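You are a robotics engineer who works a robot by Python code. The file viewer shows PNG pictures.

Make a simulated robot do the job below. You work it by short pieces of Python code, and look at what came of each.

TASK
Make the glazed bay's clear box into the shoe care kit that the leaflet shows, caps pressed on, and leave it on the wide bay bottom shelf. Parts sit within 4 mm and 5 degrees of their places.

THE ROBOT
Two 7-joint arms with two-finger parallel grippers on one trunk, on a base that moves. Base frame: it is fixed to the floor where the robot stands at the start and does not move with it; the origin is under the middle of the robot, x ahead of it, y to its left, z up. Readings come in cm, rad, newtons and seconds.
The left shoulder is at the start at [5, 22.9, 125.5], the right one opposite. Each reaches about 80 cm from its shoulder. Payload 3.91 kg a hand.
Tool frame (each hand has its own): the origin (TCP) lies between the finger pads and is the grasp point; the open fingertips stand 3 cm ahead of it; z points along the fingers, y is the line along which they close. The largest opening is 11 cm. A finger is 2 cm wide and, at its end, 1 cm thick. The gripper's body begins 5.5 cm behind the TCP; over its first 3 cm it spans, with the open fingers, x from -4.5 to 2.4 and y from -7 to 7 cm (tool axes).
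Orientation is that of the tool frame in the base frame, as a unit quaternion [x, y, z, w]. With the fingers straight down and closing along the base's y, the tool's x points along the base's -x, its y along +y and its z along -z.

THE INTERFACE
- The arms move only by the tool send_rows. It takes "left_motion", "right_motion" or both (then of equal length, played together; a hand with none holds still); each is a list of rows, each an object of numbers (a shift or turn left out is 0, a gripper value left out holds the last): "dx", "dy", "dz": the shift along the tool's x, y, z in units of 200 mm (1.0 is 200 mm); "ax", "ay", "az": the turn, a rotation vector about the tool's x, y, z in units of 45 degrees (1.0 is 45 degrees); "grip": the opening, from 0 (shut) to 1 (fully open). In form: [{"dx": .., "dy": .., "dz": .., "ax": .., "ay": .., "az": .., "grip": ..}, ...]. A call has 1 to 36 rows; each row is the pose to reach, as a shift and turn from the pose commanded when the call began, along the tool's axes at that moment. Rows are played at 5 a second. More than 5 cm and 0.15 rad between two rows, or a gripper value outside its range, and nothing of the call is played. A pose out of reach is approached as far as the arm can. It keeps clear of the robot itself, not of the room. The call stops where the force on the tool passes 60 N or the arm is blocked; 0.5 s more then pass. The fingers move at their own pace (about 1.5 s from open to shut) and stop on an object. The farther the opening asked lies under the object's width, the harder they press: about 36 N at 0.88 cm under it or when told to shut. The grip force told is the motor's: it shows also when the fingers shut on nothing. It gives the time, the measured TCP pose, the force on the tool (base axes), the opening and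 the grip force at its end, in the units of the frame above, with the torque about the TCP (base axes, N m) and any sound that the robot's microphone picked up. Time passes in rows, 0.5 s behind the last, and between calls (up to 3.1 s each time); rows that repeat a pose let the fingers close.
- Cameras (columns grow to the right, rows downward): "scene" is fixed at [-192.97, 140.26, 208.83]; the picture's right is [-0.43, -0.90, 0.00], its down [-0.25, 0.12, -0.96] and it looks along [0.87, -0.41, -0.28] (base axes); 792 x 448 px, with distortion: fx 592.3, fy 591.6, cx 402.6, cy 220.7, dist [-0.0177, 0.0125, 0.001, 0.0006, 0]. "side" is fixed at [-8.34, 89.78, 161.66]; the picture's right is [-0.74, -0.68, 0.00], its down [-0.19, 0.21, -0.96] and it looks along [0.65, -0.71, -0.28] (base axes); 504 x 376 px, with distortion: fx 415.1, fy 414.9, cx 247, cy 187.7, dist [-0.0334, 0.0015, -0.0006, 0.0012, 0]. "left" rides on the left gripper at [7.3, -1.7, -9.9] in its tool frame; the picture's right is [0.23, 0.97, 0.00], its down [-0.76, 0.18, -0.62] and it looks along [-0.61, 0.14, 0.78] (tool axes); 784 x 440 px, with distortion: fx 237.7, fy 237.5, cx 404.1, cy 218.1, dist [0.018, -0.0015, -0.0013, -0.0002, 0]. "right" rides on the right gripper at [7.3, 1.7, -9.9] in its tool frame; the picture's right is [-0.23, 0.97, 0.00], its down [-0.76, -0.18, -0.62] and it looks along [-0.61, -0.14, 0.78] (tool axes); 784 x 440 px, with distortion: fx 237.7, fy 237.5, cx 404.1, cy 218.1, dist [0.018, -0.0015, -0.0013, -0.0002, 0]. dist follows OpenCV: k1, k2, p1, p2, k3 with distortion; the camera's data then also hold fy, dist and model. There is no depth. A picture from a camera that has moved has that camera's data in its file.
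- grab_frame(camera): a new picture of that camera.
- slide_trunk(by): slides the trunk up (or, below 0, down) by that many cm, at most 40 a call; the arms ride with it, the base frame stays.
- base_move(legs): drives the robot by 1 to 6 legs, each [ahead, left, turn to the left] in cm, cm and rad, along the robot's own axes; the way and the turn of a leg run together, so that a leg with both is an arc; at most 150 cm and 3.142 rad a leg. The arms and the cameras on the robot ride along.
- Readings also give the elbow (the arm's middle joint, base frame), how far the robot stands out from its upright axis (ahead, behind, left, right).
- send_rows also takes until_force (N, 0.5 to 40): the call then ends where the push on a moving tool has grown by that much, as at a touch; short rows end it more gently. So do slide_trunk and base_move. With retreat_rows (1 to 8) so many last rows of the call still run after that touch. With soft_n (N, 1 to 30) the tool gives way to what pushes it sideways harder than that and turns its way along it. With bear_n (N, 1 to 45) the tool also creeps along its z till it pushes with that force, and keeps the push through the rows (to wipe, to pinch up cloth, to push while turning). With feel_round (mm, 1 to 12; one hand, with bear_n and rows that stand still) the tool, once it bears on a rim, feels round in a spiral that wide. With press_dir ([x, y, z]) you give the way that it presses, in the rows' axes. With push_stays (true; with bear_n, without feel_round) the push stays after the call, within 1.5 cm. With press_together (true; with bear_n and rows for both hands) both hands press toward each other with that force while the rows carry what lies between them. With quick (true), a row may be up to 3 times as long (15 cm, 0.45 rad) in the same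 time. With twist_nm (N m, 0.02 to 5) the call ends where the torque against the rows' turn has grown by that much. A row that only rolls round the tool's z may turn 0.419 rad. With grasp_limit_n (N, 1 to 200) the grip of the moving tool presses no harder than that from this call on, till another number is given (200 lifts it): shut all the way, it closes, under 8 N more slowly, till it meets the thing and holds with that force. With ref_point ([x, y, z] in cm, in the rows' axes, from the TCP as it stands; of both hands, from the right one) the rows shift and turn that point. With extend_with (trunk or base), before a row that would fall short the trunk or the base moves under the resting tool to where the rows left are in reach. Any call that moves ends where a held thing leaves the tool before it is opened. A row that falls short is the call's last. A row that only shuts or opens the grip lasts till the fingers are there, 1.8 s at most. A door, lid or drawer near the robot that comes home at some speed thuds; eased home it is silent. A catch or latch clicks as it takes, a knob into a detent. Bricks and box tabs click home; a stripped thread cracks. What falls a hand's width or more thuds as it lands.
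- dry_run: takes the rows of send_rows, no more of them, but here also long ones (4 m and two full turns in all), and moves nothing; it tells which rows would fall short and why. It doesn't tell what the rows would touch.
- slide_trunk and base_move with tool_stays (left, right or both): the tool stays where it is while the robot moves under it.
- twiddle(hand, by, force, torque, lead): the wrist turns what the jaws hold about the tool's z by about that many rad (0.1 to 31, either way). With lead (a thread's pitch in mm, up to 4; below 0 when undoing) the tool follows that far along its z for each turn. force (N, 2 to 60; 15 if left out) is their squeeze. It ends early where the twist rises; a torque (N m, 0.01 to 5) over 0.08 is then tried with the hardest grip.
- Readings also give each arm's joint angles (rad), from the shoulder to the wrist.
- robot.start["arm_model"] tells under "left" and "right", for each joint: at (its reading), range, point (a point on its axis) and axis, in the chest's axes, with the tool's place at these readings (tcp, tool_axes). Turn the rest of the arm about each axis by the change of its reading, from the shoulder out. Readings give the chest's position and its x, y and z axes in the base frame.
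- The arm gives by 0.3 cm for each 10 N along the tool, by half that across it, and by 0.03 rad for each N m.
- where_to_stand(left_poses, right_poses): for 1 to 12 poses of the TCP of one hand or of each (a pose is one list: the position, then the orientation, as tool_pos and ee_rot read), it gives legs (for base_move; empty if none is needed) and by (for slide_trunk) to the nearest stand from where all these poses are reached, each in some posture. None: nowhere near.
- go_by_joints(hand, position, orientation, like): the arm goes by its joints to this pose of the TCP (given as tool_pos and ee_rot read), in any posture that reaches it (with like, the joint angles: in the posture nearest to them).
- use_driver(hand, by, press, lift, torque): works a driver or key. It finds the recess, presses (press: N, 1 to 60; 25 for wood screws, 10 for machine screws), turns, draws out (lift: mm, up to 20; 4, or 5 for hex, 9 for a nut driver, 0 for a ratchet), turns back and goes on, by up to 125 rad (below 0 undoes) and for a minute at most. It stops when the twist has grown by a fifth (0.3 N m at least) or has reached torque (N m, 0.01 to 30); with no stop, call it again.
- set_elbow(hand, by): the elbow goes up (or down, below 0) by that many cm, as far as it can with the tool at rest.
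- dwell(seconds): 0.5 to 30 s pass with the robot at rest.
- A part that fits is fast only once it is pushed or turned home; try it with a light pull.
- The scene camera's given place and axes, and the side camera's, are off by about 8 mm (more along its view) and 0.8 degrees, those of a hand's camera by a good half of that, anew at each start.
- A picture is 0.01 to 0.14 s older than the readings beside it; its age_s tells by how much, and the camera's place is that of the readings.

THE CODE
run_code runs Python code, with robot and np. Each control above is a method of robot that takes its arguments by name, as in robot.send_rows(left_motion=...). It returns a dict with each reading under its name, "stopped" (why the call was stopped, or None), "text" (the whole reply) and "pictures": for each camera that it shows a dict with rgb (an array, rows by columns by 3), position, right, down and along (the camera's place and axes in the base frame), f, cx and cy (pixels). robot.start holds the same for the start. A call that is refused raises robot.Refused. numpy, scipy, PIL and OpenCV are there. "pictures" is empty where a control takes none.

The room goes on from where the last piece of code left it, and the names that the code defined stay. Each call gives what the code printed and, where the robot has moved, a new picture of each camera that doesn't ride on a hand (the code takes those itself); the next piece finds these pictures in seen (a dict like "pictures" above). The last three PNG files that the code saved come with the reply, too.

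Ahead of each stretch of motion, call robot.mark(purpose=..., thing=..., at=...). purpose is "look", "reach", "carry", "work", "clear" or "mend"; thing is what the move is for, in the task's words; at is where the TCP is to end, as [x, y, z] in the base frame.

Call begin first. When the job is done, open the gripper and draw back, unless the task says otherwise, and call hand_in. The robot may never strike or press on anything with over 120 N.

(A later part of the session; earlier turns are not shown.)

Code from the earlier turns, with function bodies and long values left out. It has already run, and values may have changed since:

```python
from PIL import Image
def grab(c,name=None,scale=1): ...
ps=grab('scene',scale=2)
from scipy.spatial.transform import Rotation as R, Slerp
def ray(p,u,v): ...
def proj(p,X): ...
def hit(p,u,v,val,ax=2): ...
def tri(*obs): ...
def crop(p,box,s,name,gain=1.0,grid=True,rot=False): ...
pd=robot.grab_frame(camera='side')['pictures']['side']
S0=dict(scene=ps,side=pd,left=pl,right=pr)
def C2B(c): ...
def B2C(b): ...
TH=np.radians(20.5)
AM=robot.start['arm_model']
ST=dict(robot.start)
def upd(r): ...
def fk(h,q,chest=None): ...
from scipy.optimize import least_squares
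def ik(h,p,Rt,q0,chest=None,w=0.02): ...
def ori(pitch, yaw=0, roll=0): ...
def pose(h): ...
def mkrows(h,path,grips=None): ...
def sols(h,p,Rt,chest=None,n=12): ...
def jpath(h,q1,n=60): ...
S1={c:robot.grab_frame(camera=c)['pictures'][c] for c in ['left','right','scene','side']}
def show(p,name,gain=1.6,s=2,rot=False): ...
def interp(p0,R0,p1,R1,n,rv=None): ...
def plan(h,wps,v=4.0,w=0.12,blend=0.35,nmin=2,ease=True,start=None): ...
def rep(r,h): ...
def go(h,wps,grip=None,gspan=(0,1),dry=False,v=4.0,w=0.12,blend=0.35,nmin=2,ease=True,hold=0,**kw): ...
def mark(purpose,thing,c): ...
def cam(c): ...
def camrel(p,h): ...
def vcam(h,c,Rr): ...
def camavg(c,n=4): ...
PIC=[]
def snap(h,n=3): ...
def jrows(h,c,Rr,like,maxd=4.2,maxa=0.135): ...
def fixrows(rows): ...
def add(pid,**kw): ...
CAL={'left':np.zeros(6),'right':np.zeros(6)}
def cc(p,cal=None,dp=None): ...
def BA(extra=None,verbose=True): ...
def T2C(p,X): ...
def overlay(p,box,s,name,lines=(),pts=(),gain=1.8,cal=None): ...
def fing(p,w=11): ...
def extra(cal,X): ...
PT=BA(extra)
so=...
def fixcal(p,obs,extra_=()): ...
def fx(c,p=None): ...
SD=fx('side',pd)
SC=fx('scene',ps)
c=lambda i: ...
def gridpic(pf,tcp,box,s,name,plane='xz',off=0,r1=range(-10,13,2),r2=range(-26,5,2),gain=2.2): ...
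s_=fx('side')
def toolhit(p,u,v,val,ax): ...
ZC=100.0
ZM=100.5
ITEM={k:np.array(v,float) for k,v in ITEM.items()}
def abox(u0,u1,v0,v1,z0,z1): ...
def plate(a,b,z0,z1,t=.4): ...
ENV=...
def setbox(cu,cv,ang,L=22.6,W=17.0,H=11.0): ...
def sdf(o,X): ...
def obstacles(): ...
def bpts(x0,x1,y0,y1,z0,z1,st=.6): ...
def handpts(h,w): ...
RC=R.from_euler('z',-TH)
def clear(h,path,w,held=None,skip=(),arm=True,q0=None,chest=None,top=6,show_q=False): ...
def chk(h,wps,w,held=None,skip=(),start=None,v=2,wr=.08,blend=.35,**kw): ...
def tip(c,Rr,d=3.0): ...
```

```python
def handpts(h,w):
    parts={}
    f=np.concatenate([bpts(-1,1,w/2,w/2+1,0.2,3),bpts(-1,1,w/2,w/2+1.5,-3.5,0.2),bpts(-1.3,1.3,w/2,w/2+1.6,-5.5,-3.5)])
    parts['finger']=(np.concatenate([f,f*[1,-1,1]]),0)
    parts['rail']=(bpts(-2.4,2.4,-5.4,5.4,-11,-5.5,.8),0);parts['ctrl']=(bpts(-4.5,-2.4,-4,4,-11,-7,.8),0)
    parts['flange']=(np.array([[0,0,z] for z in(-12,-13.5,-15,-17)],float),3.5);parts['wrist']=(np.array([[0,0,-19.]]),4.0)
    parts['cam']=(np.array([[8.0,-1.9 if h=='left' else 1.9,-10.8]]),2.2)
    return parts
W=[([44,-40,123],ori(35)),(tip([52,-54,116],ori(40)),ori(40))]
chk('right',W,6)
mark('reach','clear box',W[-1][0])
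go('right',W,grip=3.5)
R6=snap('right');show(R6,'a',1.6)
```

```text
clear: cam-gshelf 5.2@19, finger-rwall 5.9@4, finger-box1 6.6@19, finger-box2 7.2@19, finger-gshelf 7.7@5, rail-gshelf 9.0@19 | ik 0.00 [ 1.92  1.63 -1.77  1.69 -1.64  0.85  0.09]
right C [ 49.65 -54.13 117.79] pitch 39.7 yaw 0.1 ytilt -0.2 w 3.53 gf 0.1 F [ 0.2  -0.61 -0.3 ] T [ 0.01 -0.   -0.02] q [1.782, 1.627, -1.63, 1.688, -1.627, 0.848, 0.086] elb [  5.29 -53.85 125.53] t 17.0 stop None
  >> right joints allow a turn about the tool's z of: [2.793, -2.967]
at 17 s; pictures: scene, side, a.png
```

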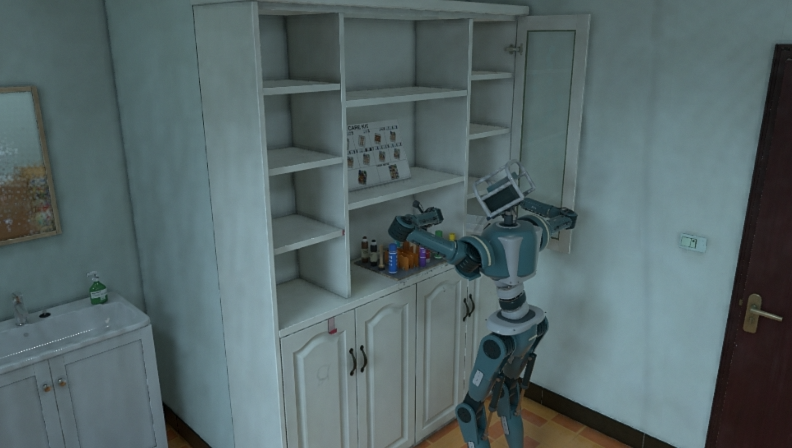

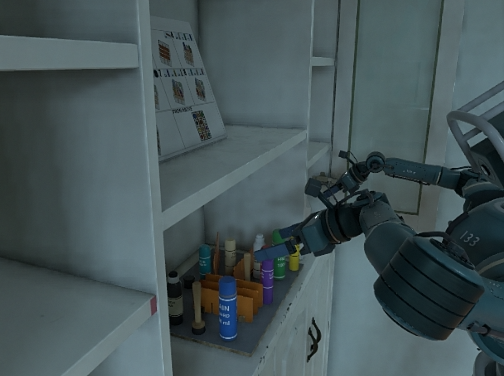

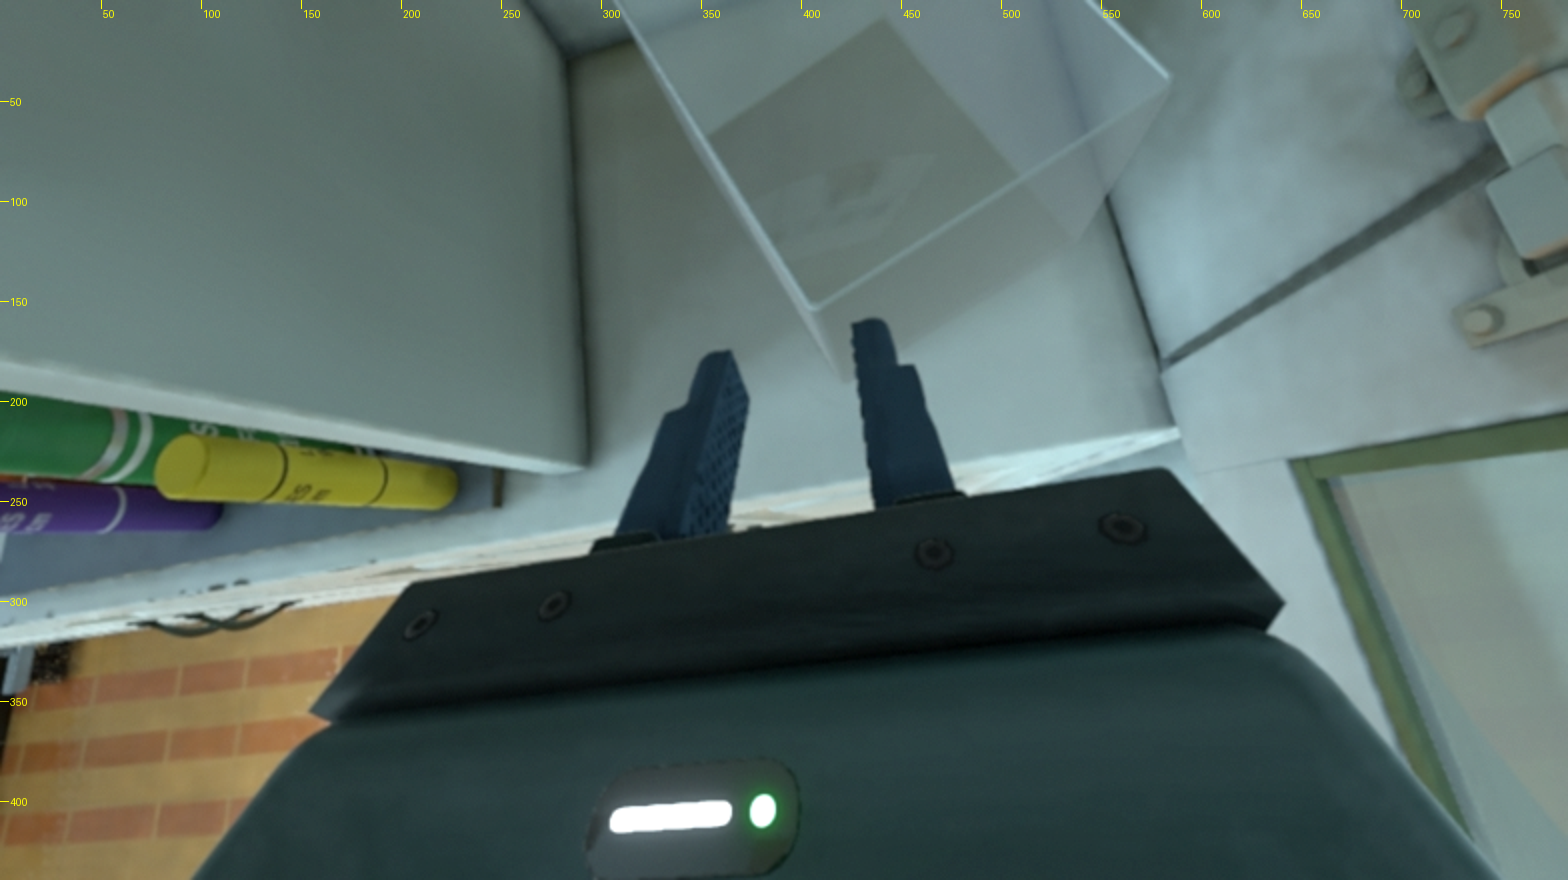

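```python
crop(R6,(290,0,600,200),4.5,'a',2.0)
k=cc(R6)
for n,uv,z in [('near top',(406,154),111),('right top',(585,37),111),('left rim',(309,0),111),('right rim',(545,0),111),('near bot',(422,190),100),('right bot',(537,120),100),('far bot in',(442,7),100.3),('floor far-left',(353,66),100.3)]:
    print(n,hit(k,*uv,z))
print(tri((k,406,154),(c(8),739,137.5),(c(0),39,249)),tri((k,422,190),(c(8),662,187),(c(0),102,212)))
print(hit(c(8),640,73.5,111),hit(c(8),597,132,100),hit(c(3),165,302,111))
```

```text
near top [ 56.09 -54.42 111.  ]
right top [ 62.44 -69.91 111.  ]
left rim [ 75.58 -46.79 111.  ]
right rim [ 66.94 -68.04 111.  ]
near bot [ 56.27 -54.56 100.  ]
right bot [ 62.26 -70.01 100.  ]
far bot in [ 82.79 -61.77 100.3 ]
floor far-left [ 77.41 -47.41 100.3 ]
(array([ 56.29, -54.35, 110.75]), array([0.07, 0.15, 0.11])) (array([ 56.37, -54.52,  99.88]), array([0.06, 0.08, 0.06]))
[ 67.95 -49.22 111.  ] [ 68.09 -49.57 100.  ] [ 62.39 -69.45 111.  ]
at 17 s; pictures: a.png
```

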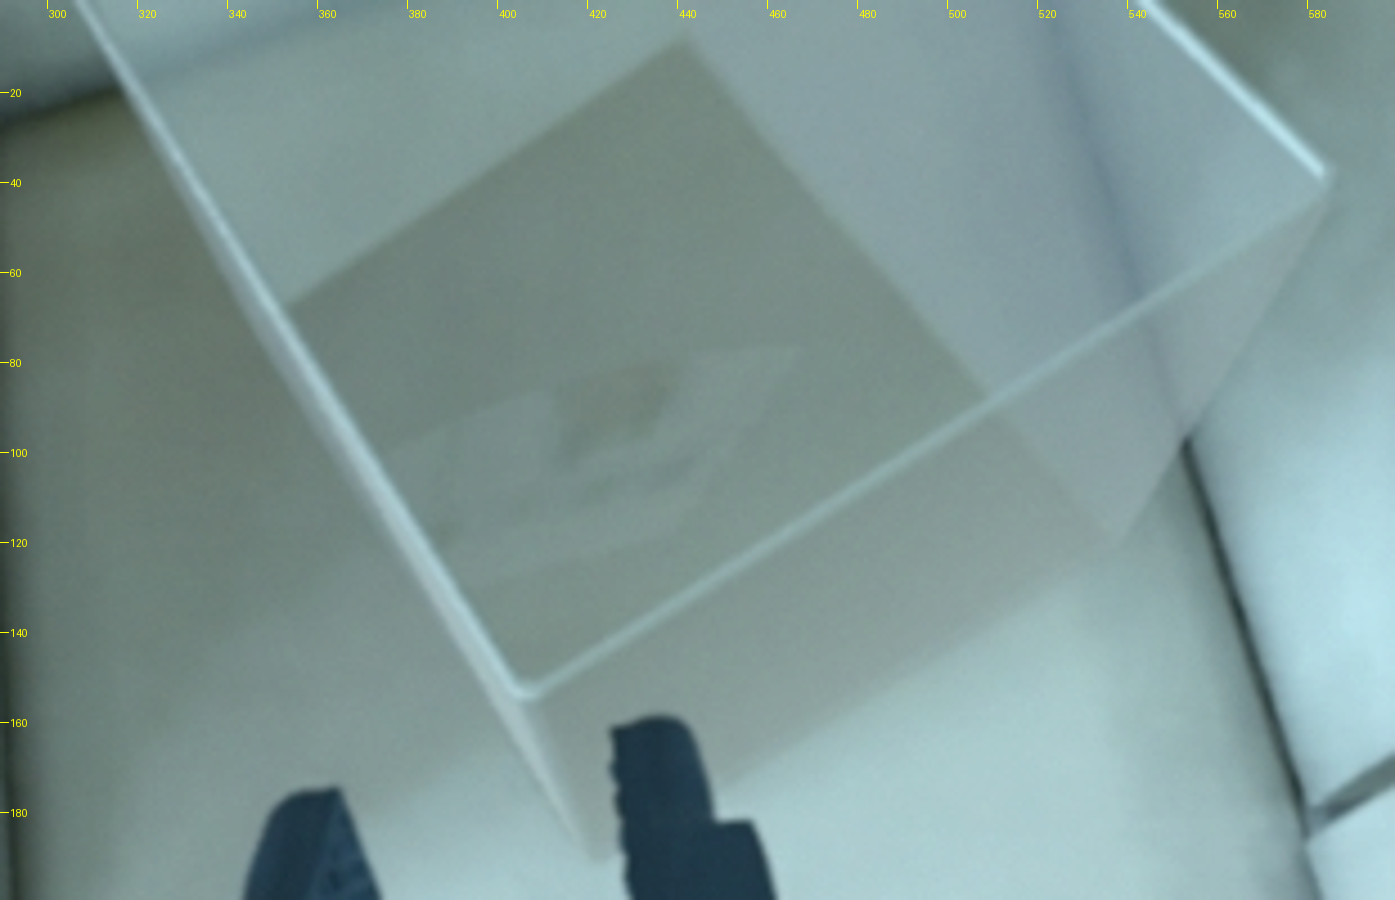

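```python
BA_=np.radians(21.5);bd=np.array([np.cos(BA_),np.sin(BA_)]);bn=np.array([bd[1],-bd[0]]);b0=np.array([56.3,-54.45])
BL,BW,BH=22.2,16.6,10.85
bc=b0+bd*BL/2+bn*BW/2;setbox(*bc,BA_,BL,BW,BH)
Rg=ori(40,21.5);wp=lambda s,z:(tip([*(b0+bn*.12+bd*s),z],Rg),Rg)
W=[wp(-1.5,114.5),wp(5,109.0),wp(12,108.2)]
chk('right',W,3.5)
WL=[([38,25,124],ori(23,-12)),([34,48,120],ori(20,-25))]
chk('left',WL,11)
def both(WLp,WRp,gl=None,gr=None,v=4.0,w=.12,dry=False,vl=None,**kw):
    a=plan('left',[(C2B(x),y) for x,y in WLp],vl or v,w)[0];b=plan('right',[(C2B(x),y) for x,y in WRp],v,w)[0]
    n=max(len(a),len(b));a+=[a[-1]]*(n-len(a));b+=[b[-1]]*(n-len(b))
    ra=mkrows('left',a,None if gl is None else [gl/11]*n);rb=mkrows('right',b,None if gr is None else [gr/11]*n)
    if dry: print(n,robot.dry_run(left_motion=ra,right_motion=rb)['text']);return
    r=upd(robot.send_rows(left_motion=ra,right_motion=rb,**kw));rep(r,'left');rep(r,'right');return r
both(WL,W,v=2.0,vl=3.5,dry=True)
```

```text
clear: cam-gshelf -0.2@6, ctrl-box0 0.3@14, finger-box1 0.6@7, ctrl-box1 0.7@12, rail-box0 1.0@14, rail-box1 1.4@11 | ik 0.00 [ 1.54  1.01 -1.65  0.81 -0.89  0.81 -0.86]
  clear: cam-shelf 12.2@0, finger-lwall 12.7@13, finger-shelf 13.0@0, rail-shelf 13.8@0, finger-blue 14.1@0, finger-lshelf 15.4@14 | ik 8.37 [-1.12  0.95  1.41  2.36  1.4  -0.72 -2.97]
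13 left hand would fall short: row 3, 4, 5, 6, 7, 8, 9, 10, 11, 12, 13 (row 3: joint 4 at its end (1 is at the shoulder); short by 2.4 cm and 0.017 rad; another posture of the arm reaches the last pose; with extend_with the robot looks for a place from which the rows are in reach)
at 17 s; pictures: scene, side
```

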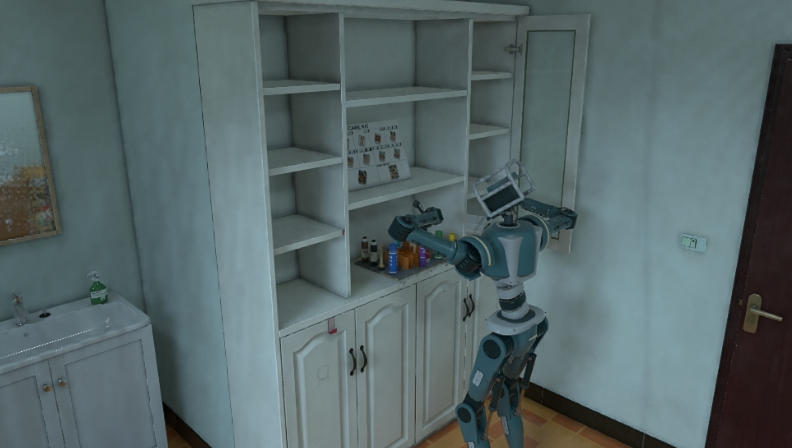

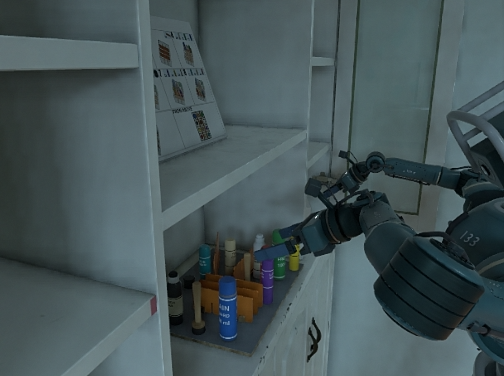

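```python
def wp(s,z,pi): 
    Rg=ori(pi,21.5);return (tip([*(b0+bn*.12+bd*s),z],Rg),Rg)
W=[wp(-2.2,114.0,36),wp(1.2,111.2,36),wp(4.2,108.9,40),wp(11.5,108.5,42)]
chk('right',W,3.5,v=1,wr=.05)
WL=[([45,36,124],ori(23,-12)),([36,52,120],ori(20,-25))]
chk('left',WL,11)
both(WL,W,v=2.0,vl=3.5,dry=True)
```

```text
clear: finger-box1 -0.1@14, ctrl-box0 1.0@24, ctrl-box1 1.0@22, cam-gshelf 1.4@11, rail-box0 1.6@24, finger-box0 1.6@16 | ik 0.00 [ 1.6   1.01 -1.73  0.81 -0.88  0.83 -0.84]
  clear: finger-lwall 5.4@11, finger-lshelf 8.6@11, cam-shelf 11.6@0, rail-lwall 12.3@10, finger-shelf 12.7@0, rail-lshelf 13.2@11 | ik 9.49 [-1.12  1.    1.38  2.24  1.36 -0.66 -2.97]
14 every row is in reach
at 17 s; pictures: scene, side
```

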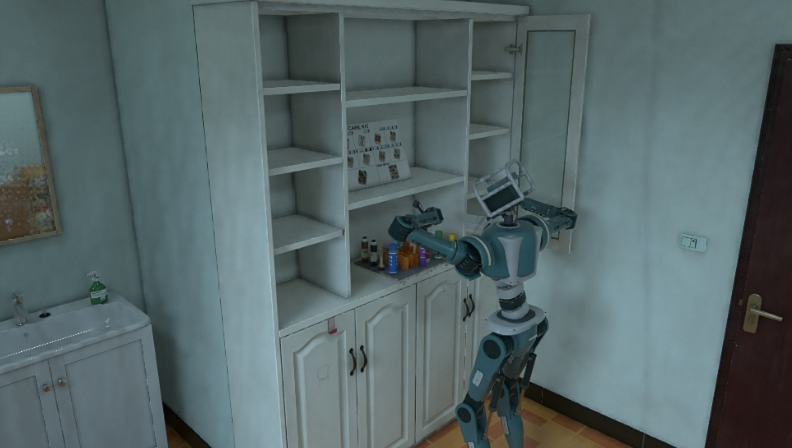

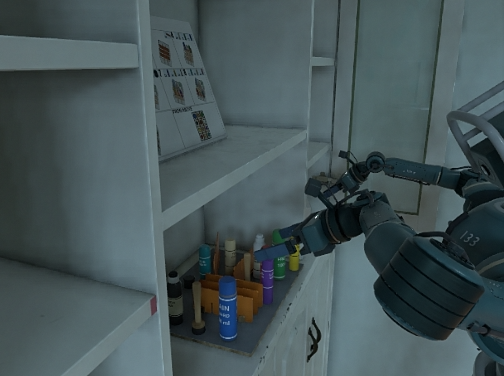

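```python
W=[wp(-2.2,114.4,34),wp(1.0,112.2,33),wp(5.2,109.4,38),wp(11.5,108.5,42)]
chk('right',W,3.5,v=1,wr=.05)
mark('reach','clear box',W[-1][0])
both(WL,W[:2],v=2.0,vl=3.5)
R7=snap('right')
def boxlines(cu,cv,ang,L=None,W_=None,H=None,z0=ZC):
    L=L or BL;W_=W_ or BW;H=H or BH
    Rm=R.from_euler('z',ang).as_matrix()[:2,:2];P=[np.array([cu,cv])+Rm@np.array(x) for x in [(L/2,W_/2),(-L/2,W_/2),(-L/2,-W_/2),(L/2,-W_/2)]]
    return [[[*p,z] for p in P+P[:1]] for z in(z0,z0+H)]+[[[*p,z0],[*p,z0+H]] for p in P]
overlay(R7,(250,0,784,300),2.8,'a',boxlines(*bc,BA_),gain=2)
```

```text
clear: finger-box1 0.5@12, ctrl-box0 1.0@24, ctrl-box1 1.0@22, cam-gshelf 1.3@13, rail-box0 1.6@24, finger-box0 1.6@18 | ik 0.00 [ 1.61  1.01 -1.76  0.81 -0.85  0.82 -0.85]
left C [ 35.96  52.01 120.16] pitch 20.1 yaw -25.2 ytilt -0.1 w 11.0 gf 0.1 F [-1.06 -0.56  0.6 ] T [ 0.03  0.02 -0.02] q [0.356, 2.316, -1.094, 1.862, 0.757, 0.852, -2.155] elb [ -1.06  46.8  144.2 ] t 21.3 stop None
  >> left joints allow a turn about the tool's z of: [2.094, -5.411] | right joints allow a turn about the tool's z of: [4.014, -2.094]
right C [ 54.82 -55.11 113.89] pitch 33.2 yaw 21.9 ytilt -0.0 w 3.53 gf 0.1 F [-0.61 -0.2   0.3 ] T [ 0.01 -0.    0.02] q [1.642, 1.436, -1.693, 1.25, -0.827, 0.754, -0.904] elb [ 11.06 -53.22 125.38] t 21.3 stop None
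  >> left joints allow a turn about the tool's z of: [2.094, -5.411] | right joints allow a turn about the tool's z of: [4.014, -2.094]
at 21 s; pictures: scene, side, a.png
```

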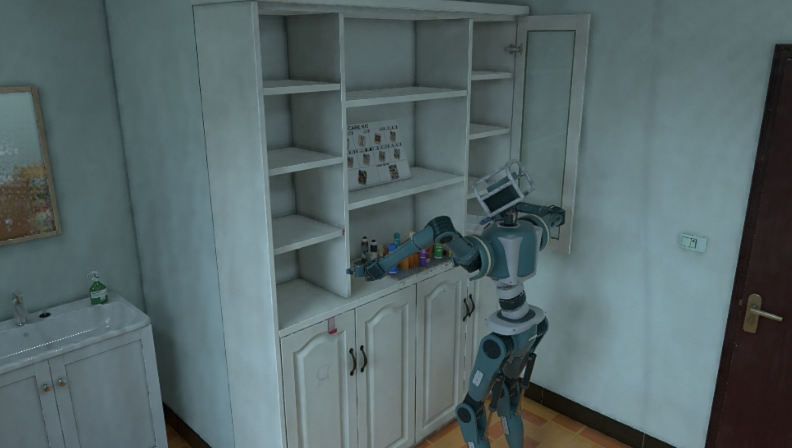

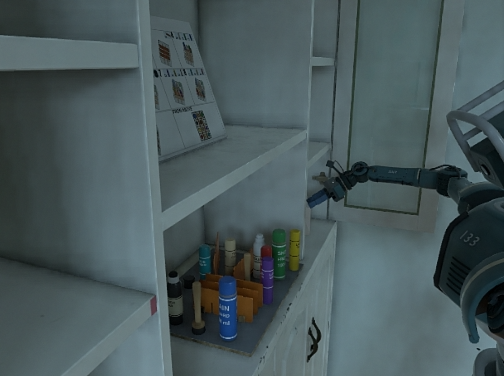

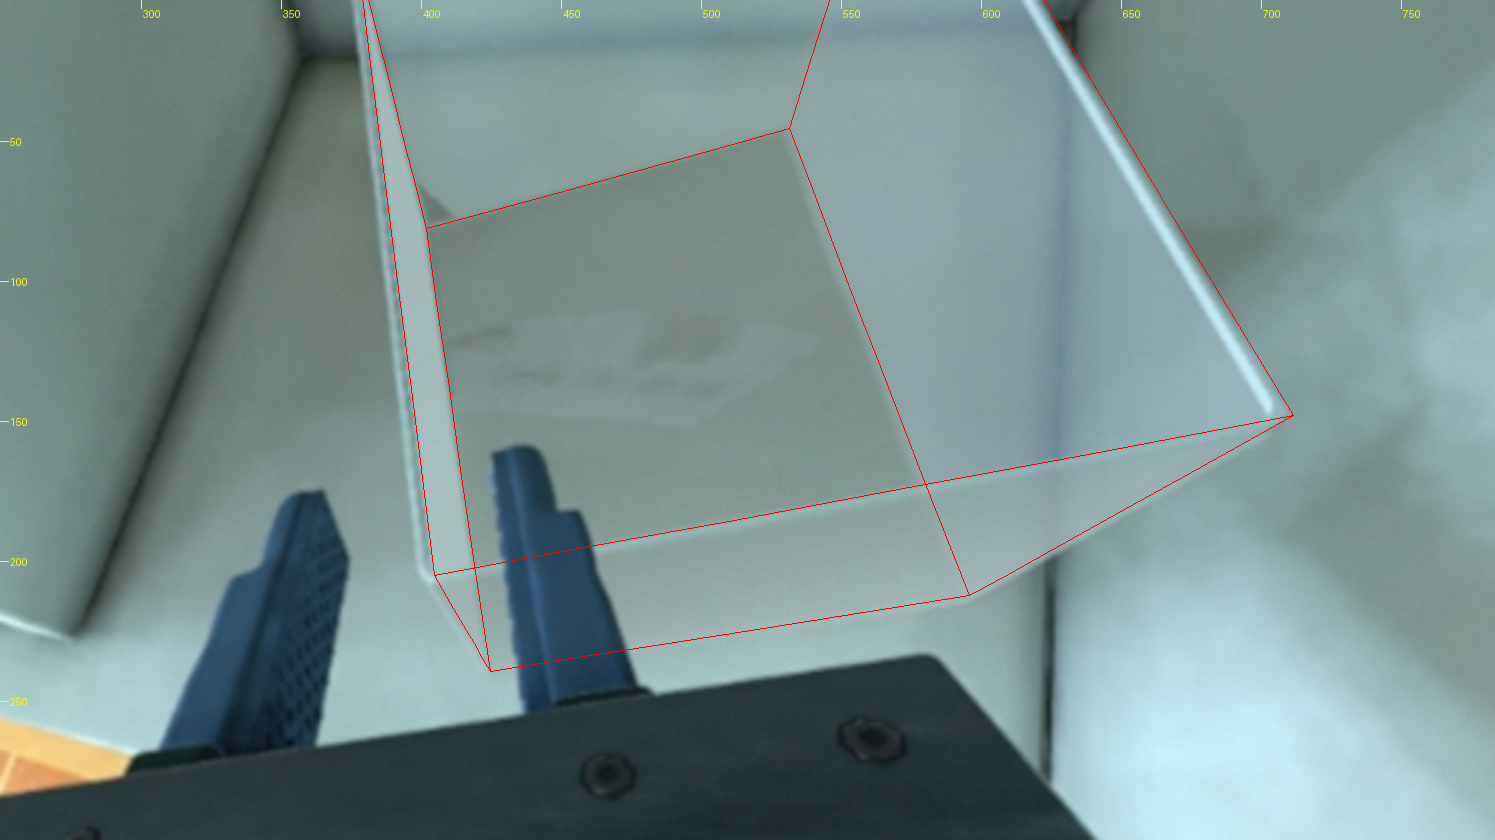

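```python
b0=b0-bn*.28;bc=b0+bd*BL/2+bn*BW/2;setbox(*bc,BA_,BL,BW,BH)
W=[wp(5.2,109.3,38),wp(11.5,108.4,42)]
go('right',W,v=2.0,grip=2.0)
def grip(h,cm,n=1,**kw):
    r=upd(robot.send_rows(**{h+'_motion':[{'grip':cm/11}]*n},**kw));rep(r,h);return r
R8=snap('right')
grip('right',0)
R9=snap('right')
overlay(R9,(250,0,784,300),2.8,'a',boxlines(*bc,BA_),gain=2)
```

```text
right C [ 64.97 -50.73 110.53] pitch 42.1 yaw 21.1 ytilt 0.0 w 2.06 gf 0.2 F [-0.21  0.29  1.8 ] T [-0.05  0.05  0.04] q [1.59, 1.023, -1.712, 0.838, -0.906, 0.819, -0.815] elb [ 22.9  -48.3  125.28] t 23.4 stop None
  >> right joints allow a turn about the tool's z of: [4.014, -2.269]
right C [ 64.97 -50.73 110.53] pitch 42.0 yaw 21.3 ytilt 0.0 w 0.3 gf 36.1 F [0.51 0.23 0.  ] T [-0.   -0.04 -0.01] q [1.592, 1.023, -1.714, 0.84, -0.908, 0.819, -0.812] elb [ 22.9  -48.3  125.28] t 23.9 stop None
  >> right joints allow a turn about the tool's z of: [4.014, -2.269]
at 24 s; pictures: scene, side, a.png
```

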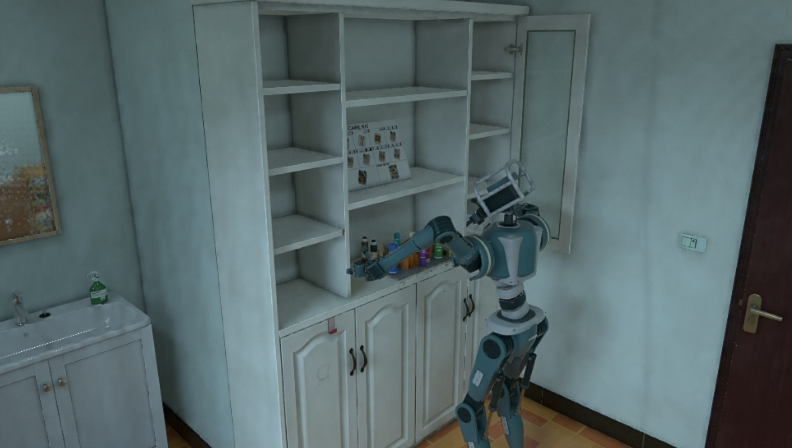

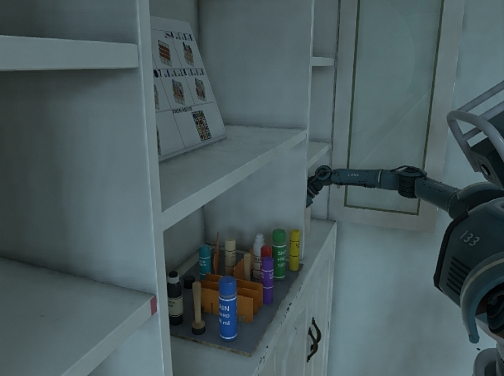

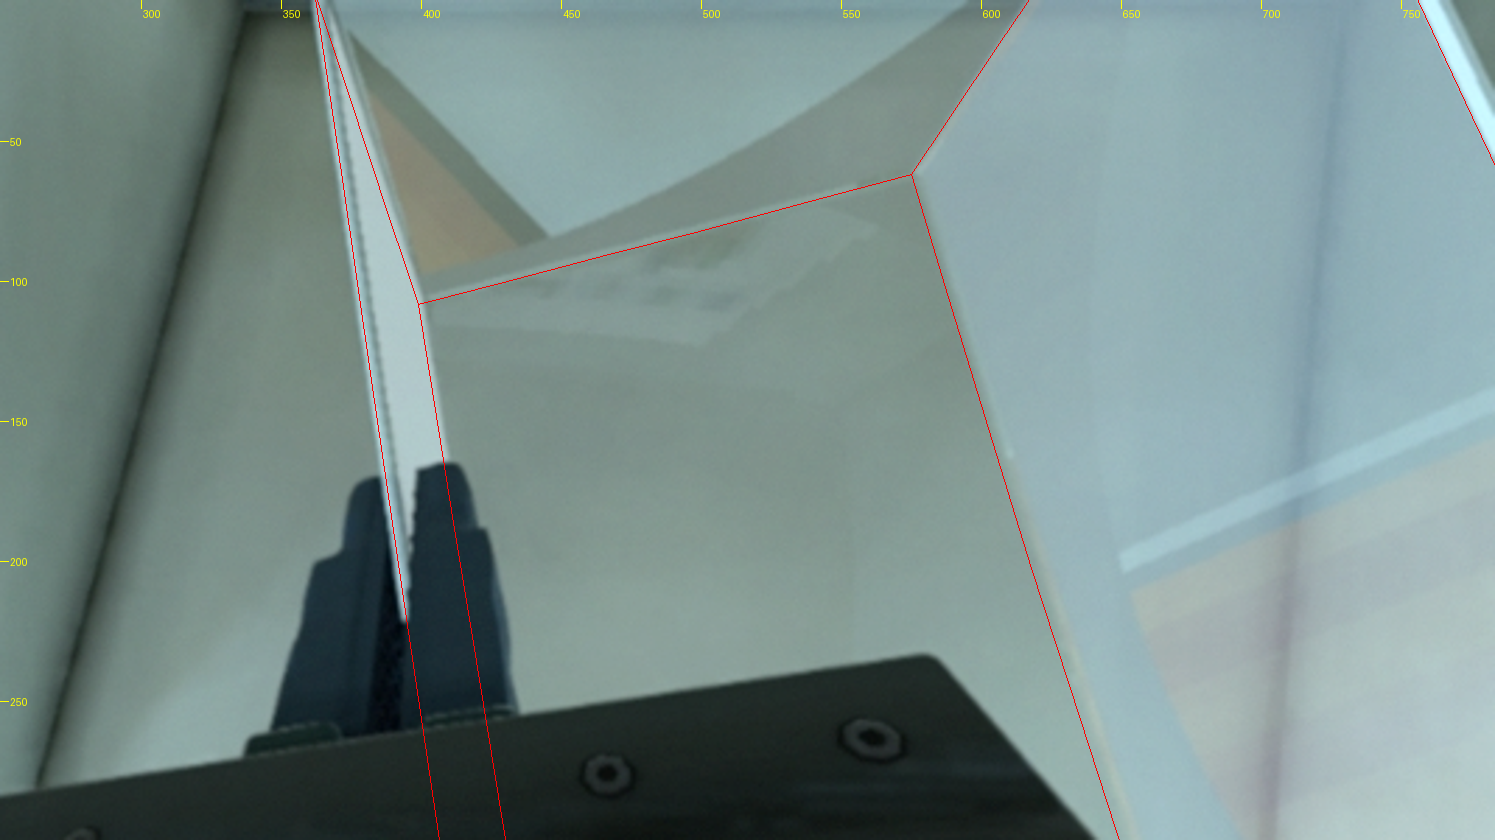

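```python
def C2T(h,X):
    p,Rr=pose(h);return Rr.inv().apply(C2B(X)-p)
def TCc(h): return B2C(pose(h)[0])
BL,BW=22.5,16.9
b0=b0+bn*.05;bc=b0+bd*BL/2+bn*BW/2
hull=np.concatenate([np.linspace(L_[i],L_[i+1],20) for L_ in map(np.array,boxlines(*bc,BA_)) for i in range(len(L_)-1)])
heldB=C2T('right',hull);bcT=C2T('right',[*bc,100])
p=TCc('right');print(bcT,(RC*ori(42,90)).apply(bcT))
W=[(p+[-1,.5,1.3],ori(42,21.3)),([55,-46.5,112.0],ori(42,21.3)),([36,-44,112.5],ori(42,25)),([32,-22,113],ori(42,65)),([32,15.5,112.5],ori(42,90))]
chk('right',W,.3,heldB,skip=['box'],top=8)
go('right',W,dry=True)
```

```text
[-6.59  8.49  8.42] [  8.49   1.85 -10.53]
  clear: held-yellow -1.1@24, held-rwall -1.1@21, held-counter 0.7@0, held-green 1.6@26, cam-gshelf 1.7@5, held-purple 1.7@31, wrist-gshelf 1.7@0, held-mat 1.8@22 | ik 0.53 [ 1.42  0.23 -1.44  1.99 -1.83  0.89  0.22]
25 every row is in reach
at 24 s; pictures: scene, side
```

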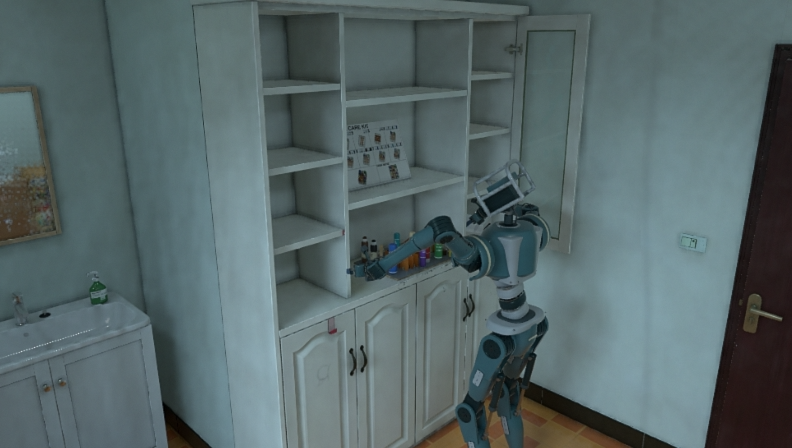

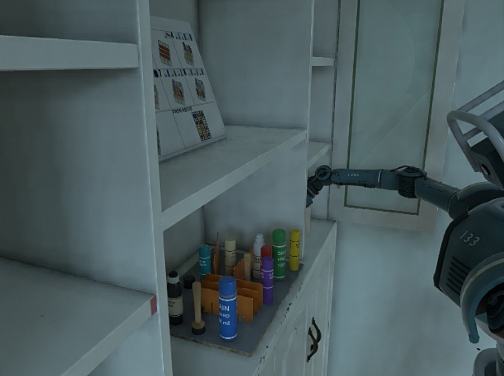

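```python
W=[(p+[-1,.5,1.4],ori(42,21.3)),([55,-46.5,112.2],ori(42,21.3)),([39,-46,112.5],ori(42,33)),([31,-42,113],ori(42,68)),([30.5,-26,113],ori(42,90)),([31,15.5,112.5],ori(42,90))]
chk('right',W,.3,heldB,skip=['box'],top=8)
go('right',W,dry=True)
```

```text
clear: held-counter 0.8@0, held-rwall 1.3@21, cam-gshelf 1.5@5, wrist-gshelf 1.7@0, held-gwall 2.3@0, held-mat 2.5@24, held-yellow 2.8@25, flange-gshelf 2.9@1 | ik 0.00 [ 1.87  0.2  -1.84  2.02 -1.71  0.45  0.42]
28 every row is in reach
at 24 s; pictures: scene, side
```

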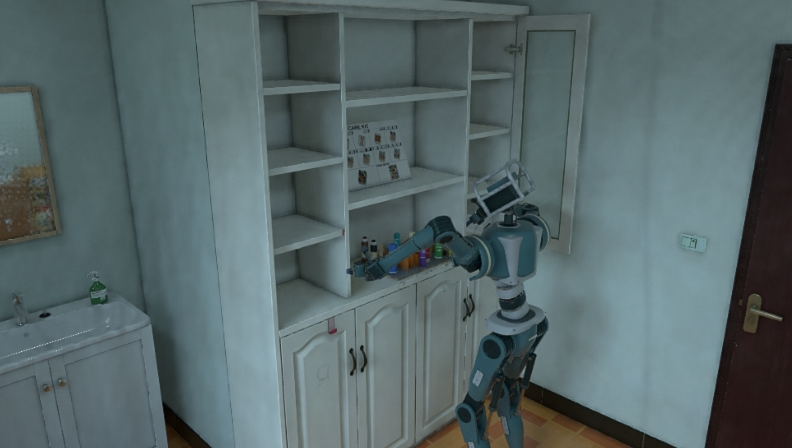

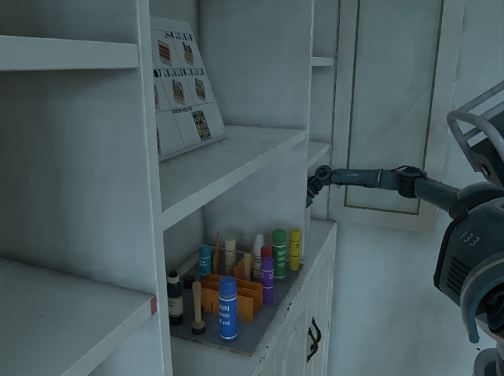

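```python
W=[(p+[-1,.5,1.4],ori(42,21.3)),([55,-46.5,112.2],ori(42,21.3)),([39,-46.5,112.5],ori(42,33)),([30.5,-44,113],ori(42,66)),([29.5,-32,113],ori(42,90)),([31,15.5,112.5],ori(42,90))]
chk('right',W,.3,heldB,skip=['box'],top=5)
mark('carry','clear box',[52.7,28.5,110.6])
go('right',W,v=3.6,w=.11)
R10=snap('right')
def heldlines(p,LL): return [T2C(p,L_) for L_ in LL]
BLT=[PIC[R9['id']]['tcp'][1].inv().apply(C2B(np.array(L_))-R9['tcp'][0]) for L_ in boxlines(*bc,BA_)]
overlay(R10,(0,0,784,440),2,'a',heldlines(R10,BLT),gain=1.6)
```

```text
clear: held-counter 0.8@0, cam-gshelf 1.5@5, wrist-gshelf 1.7@0, held-gwall 2.3@0, flange-gshelf 2.9@1 | ik 0.00 [ 1.86  0.2  -1.83  2.02 -1.72  0.46  0.42]
right C [ 31.13  15.39 112.33] pitch 42.0 yaw 90.3 ytilt -0.5 w 0.28 gf 35.8 F [ 0.06 -0.13 -2.9 ] T [-0.05  0.24  0.  ] q [1.962, 0.171, -1.93, 2.023, -1.663, 0.344, 0.435] elb [ 33.66 -26.12 136.85] t 30.9 stop None
  >> right joints allow a turn about the tool's z of: [3.316, -4.712]
at 31 s; pictures: scene, side, a.png
```

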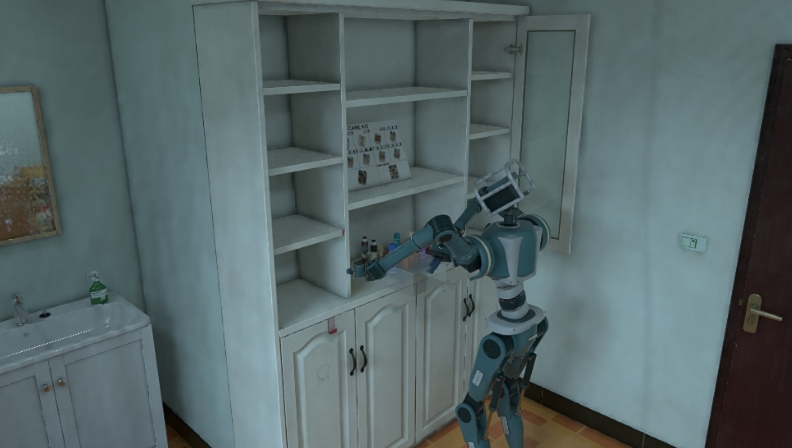

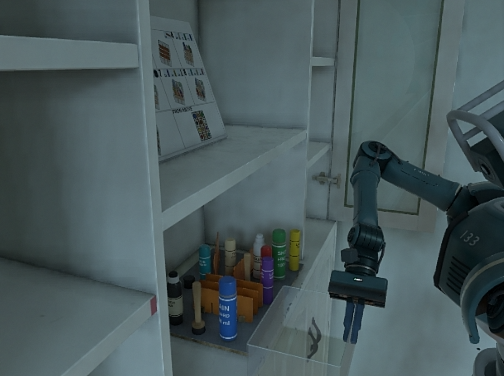

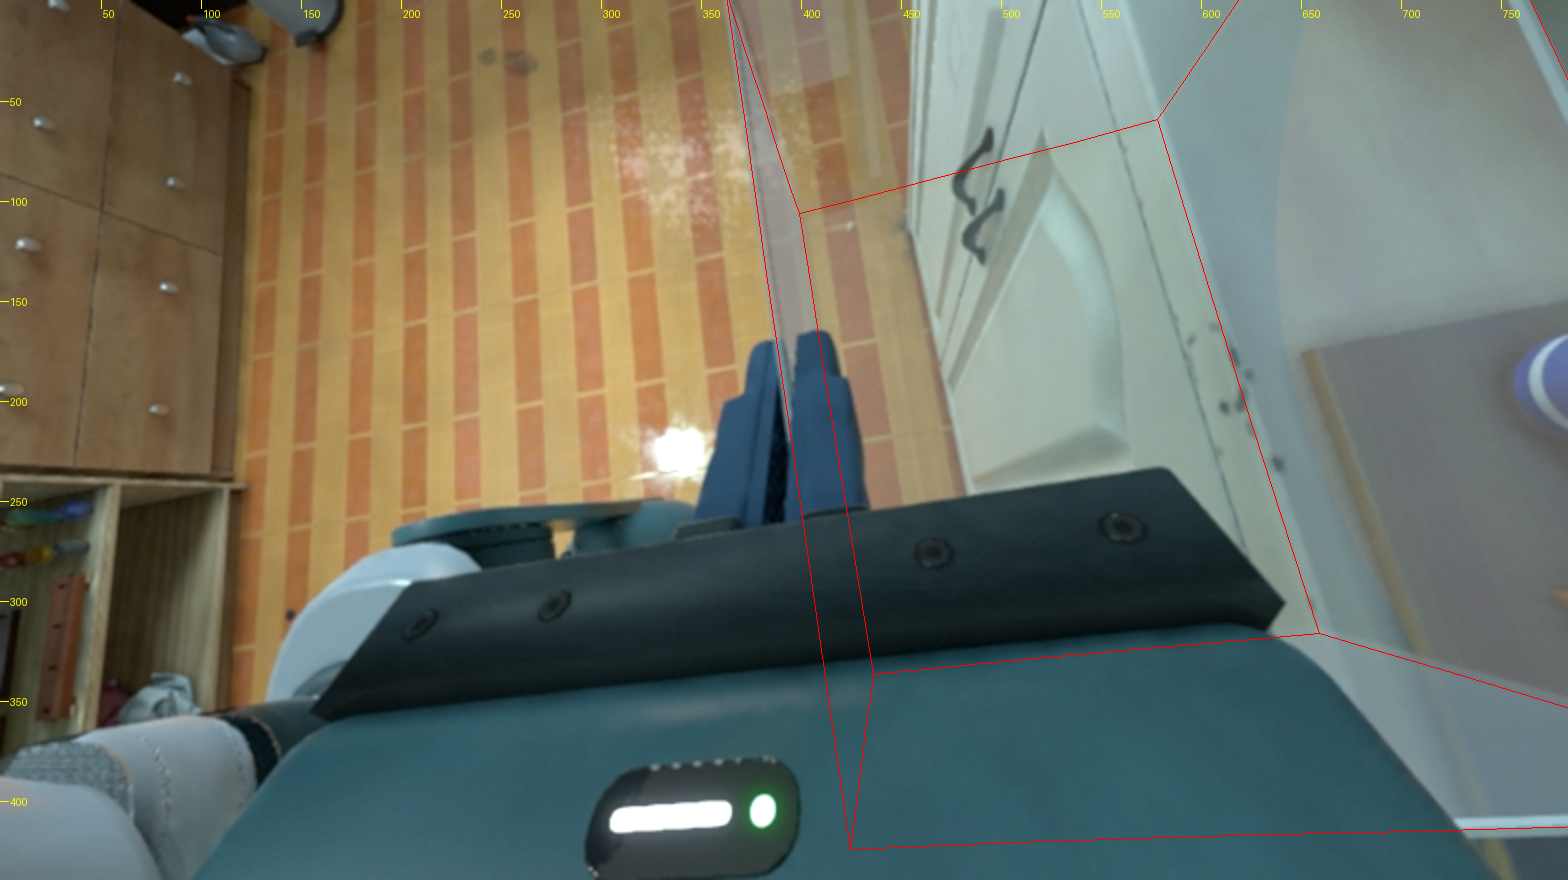

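```python
r=upd(robot.base_move(legs=[[0,13,0],[14,0,0]]));rep(r,'right');rep(r,'left');print(ST['robot x, y, heading'],B2C(ST['chest position']))
R11=snap('right')
overlay(R11,(0,0,784,440),2,'a',heldlines(R11,BLT)+[([[53.6,44.6,100],[88,44.6,100]],(0,255,0)),([[52,-20,100.5],[52,16.7,100.5],[84,16.9,100.5]],(0,255,0)),([[49.5,-20,100],[49.5,60,100]],(0,255,0))],gain=1.6)
print(T2C(R11,bcT))
```

```text
right C [ 45.18  28.53 112.26] pitch 42.1 yaw 89.9 ytilt -0.2 w 0.28 gf 36.2 F [-0.19  0.07 -3.3 ] T [-0.06  0.27  0.  ] q [1.963, 0.168, -1.929, 2.025, -1.677, 0.346, 0.447] elb [ 48.16 -13.3  136.87] t 33.9 stop None
left C [ 50.19  65.03 120.01] pitch 20.1 yaw -25.3 ytilt 0.0 w 11.0 gf 0.0 F [-0.33  0.55 -0.2 ] T [ 0.01 -0.   -0.02] q [0.339, 2.323, -1.094, 1.862, 0.777, 0.86, -2.171] elb [ 13.41  59.57 144.5 ] t 33.9 stop None
[8.53, 17.34, 0.357] [ 13.95  13.03 125.41]
[ 53.65  30.33 101.7 ]
at 34 s; pictures: scene, side, a.png
```

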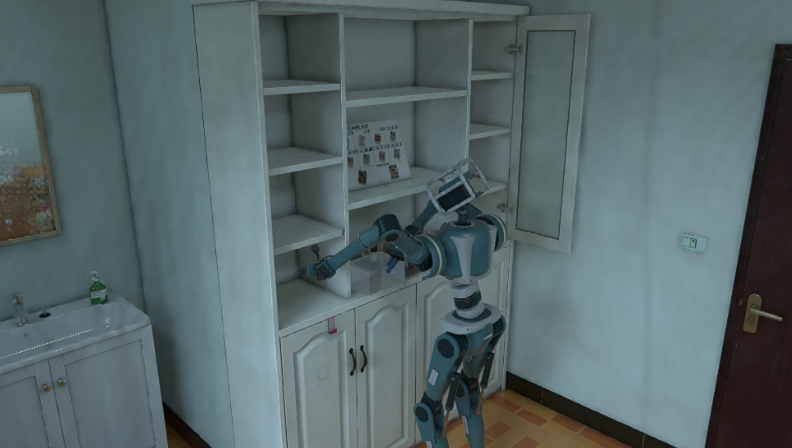

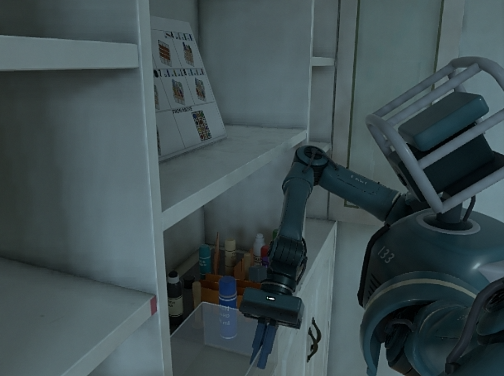

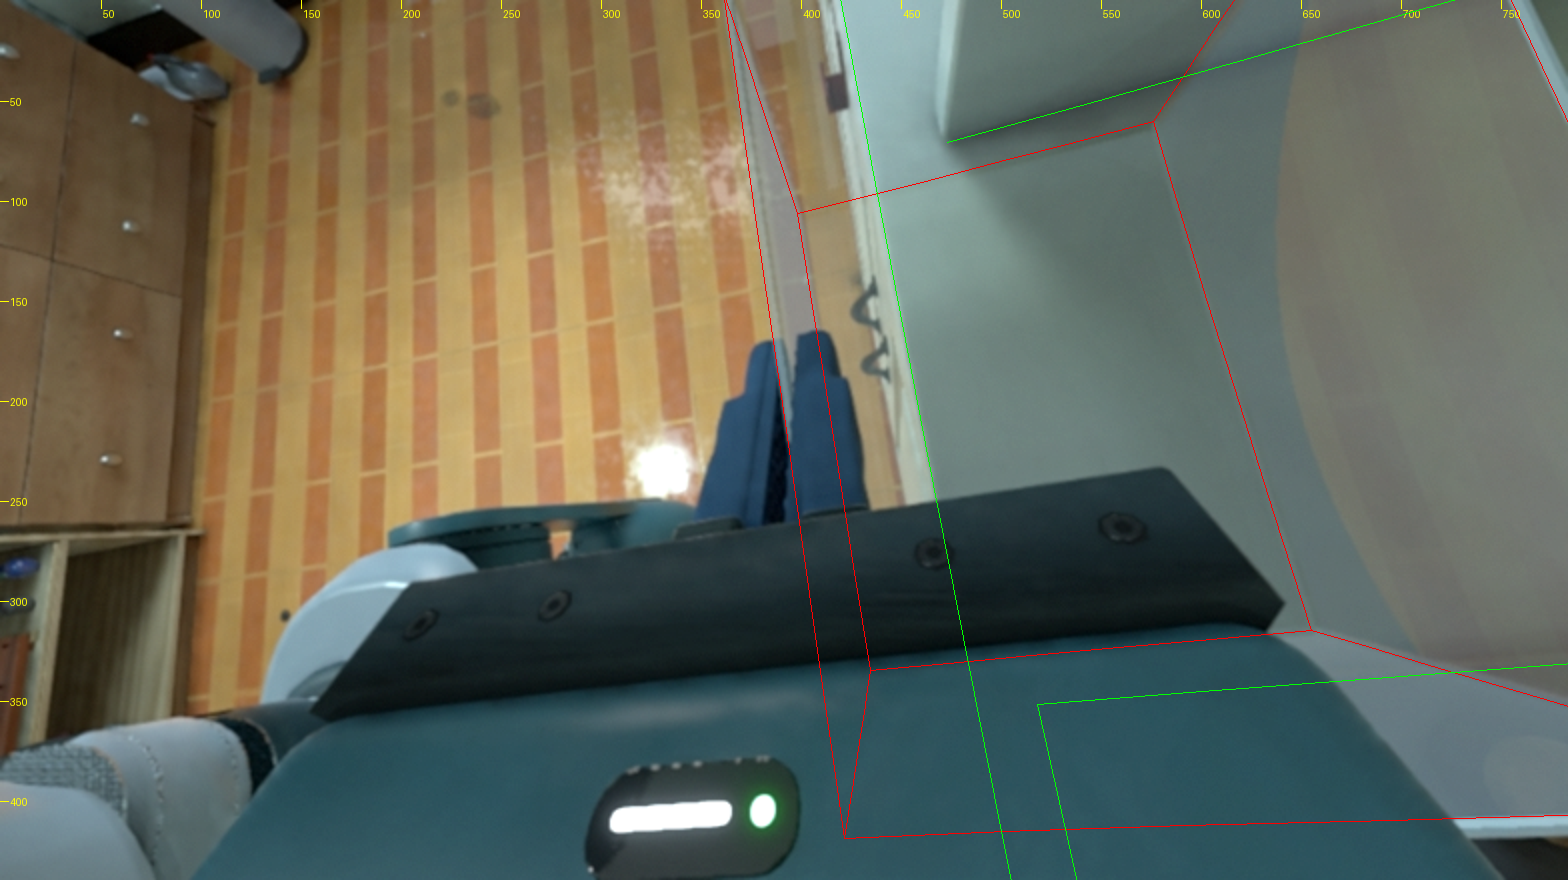

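```python
def swivel(h,c,Rr,chest=None,q0=None,zs=range(105,156,5)):
    q=np.array(ST[h+'_joint angles'] if q0 is None else q0,float);rg=np.array(AM[h]['range']);O=obstacles();p=C2B(c)
    q,e=ik(h,p,Rr,q,chest,.05);qs=q.copy();z0=fk(h,q,chest)[2][3][2]
    out=[]
    for seq in ([z for z in zs if z>=z0],[z for z in zs if z<z0][::-1]):
        q=qs.copy()
        for z in seq:
            def f(x):
                pp,T,pts=fk(h,x,chest);return np.r_[pp-p,20*(R.from_matrix(T)*Rr.inv()).as_rotvec(),.1*(pts[3][2]-z),.01*(x-q)]
            s=least_squares(f,np.clip(q,rg[:,0]+.031,rg[:,1]-.031),bounds=(rg[:,0]+.03,rg[:,1]-.03));q=s.x
            pts=B2C(fk(h,q,chest)[2]);X=np.linspace(pts[5],pts[3],12)[1:];r_=np.linspace(3.8,6,12)[1:]
            d=sorted((float((sdf(o,X)-r_).min()),n) for n,o in O.items())[0]
            if abs(pts[3][2]-z)<1.5: out.append((z,pts[3],q.copy(),d))
    for z,e,q,d in sorted(out,key=lambda x:x[0]): print('  ',e,q,'%.1f %s'%d)
for k in list(ENV):
    if k.startswith('box'): del ENV[k]
swivel('right',[53,28.6,110.6],ori(42,90))
chk('right',[([53,28.6,111.5],ori(42,90))],.3,heldB)
```

```text
[ 42.14  -6.75 105.  ] [ 0.81 -0.06 -0.8   1.76 -2.13  1.49 -0.32] 2.8 counter
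   [ 45.85 -11.52 110.  ] [ 1.02  0.11 -1.04  1.76 -1.93  1.24 -0.19] 0.4 purple
   [ 47.91 -13.96 115.  ] [ 1.21  0.19 -1.24  1.76 -1.79  1.04 -0.12] 0.6 purple
   [ 49.06 -15.14 120.  ] [ 1.39  0.23 -1.44  1.76 -1.67  0.86 -0.09] 1.5 green
   [ 49.5  -15.34 125.  ] [ 1.56  0.24 -1.63  1.76 -1.53  0.68 -0.08] 4.9 green
   [ 49.28 -14.6  130.  ] [ 1.74  0.21 -1.81  1.76 -1.36  0.5  -0.12] 4.4 shelf
   [ 48.32 -12.83 135.  ] [ 1.91  0.15 -2.01  1.76 -1.05  0.32 -0.29] 1.1 shelf
   [ 46.35  -9.64 140.  ] [ 2.1   0.04 -2.21  1.76 -0.17  0.19 -1.02] 1.3 shelf
   [ 42.12  -3.28 145.  ] [ 2.32 -0.17 -2.46  1.76  1.14  0.37 -2.1 ] 3.0 shelf
  clear: forearm-shelf 0.9@0, held-counter 1.0@5, held-mat 2.4@5, ctrl-blue 2.7@5, held-lwall 2.8@5, held-brush1_h 3.6@2 | ik 0.00 [ 1.76  0.21 -1.81  1.76 -1.32  0.51 -0.13]
at 34 s; pictures: none, as the robot has not moved
```

```python
r=upd(robot.set_elbow(hand='right',by=-8));rep(r,'right')
go('right',[([51.5,28.5,111.9],ori(42,90)),([53,28.5,111.0],ori(42,90))],v=2.5)
go('right',[([53,28.5,110.0],ori(42,90))],v=.25,ease=False,until_force=4)
print(T2C(dict(tcp=pose('right')),bcT))
```

```text
right C [ 45.17  28.53 112.28] pitch 42.1 yaw 90.1 ytilt -0.2 w 0.28 gf 36.2 F [ 0.95  0.82 -2.9 ] T [0.01 0.24 0.02] q [1.716, 0.229, -1.712, 2.025, -1.758, 0.606, 0.365] elb [ 49.25 -15.13 129.58] t 34.8 stop None
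right C [ 53.13  28.46 111.04] pitch 42.1 yaw 90.2 ytilt -0.3 w 0.28 gf 35.6 F [-1.1   1.05 -3.7 ] T [-0.06  0.22  0.02] q [1.621, 0.239, -1.679, 1.763, -1.47, 0.634, -0.087] elb [ 49.48 -15.32 126.63] t 36.2 stop None
  >> right joints allow a turn about the tool's z of: [5.061, -2.793]
right C [ 52.98  28.48 110.42] pitch 42.0 yaw 89.8 ytilt 0.1 w 0.28 gf 36.3 F [ 0.25  0.66 -1.1 ] T [ 0.01  0.16 -0.07] q [1.616, 0.239, -1.691, 1.77, -1.497, 0.62, -0.072] elb [ 49.74 -15.63 126.28] t 37.8 stop stopped in row 5 (right hand): the force on the tool changed by as much as was asked; the commanded pose now lies on the row's line, as far along as the tool got
  >> right joints allow a turn about the tool's z of: [5.236, -2.793] | stopped in row 5 (right hand): the force on the tool changed by as much as was asked; the commanded pose now lies on the row's line, as far along as the tool got
[61.49 30.33 99.9 ]
at 38 s; pictures: scene, side
```

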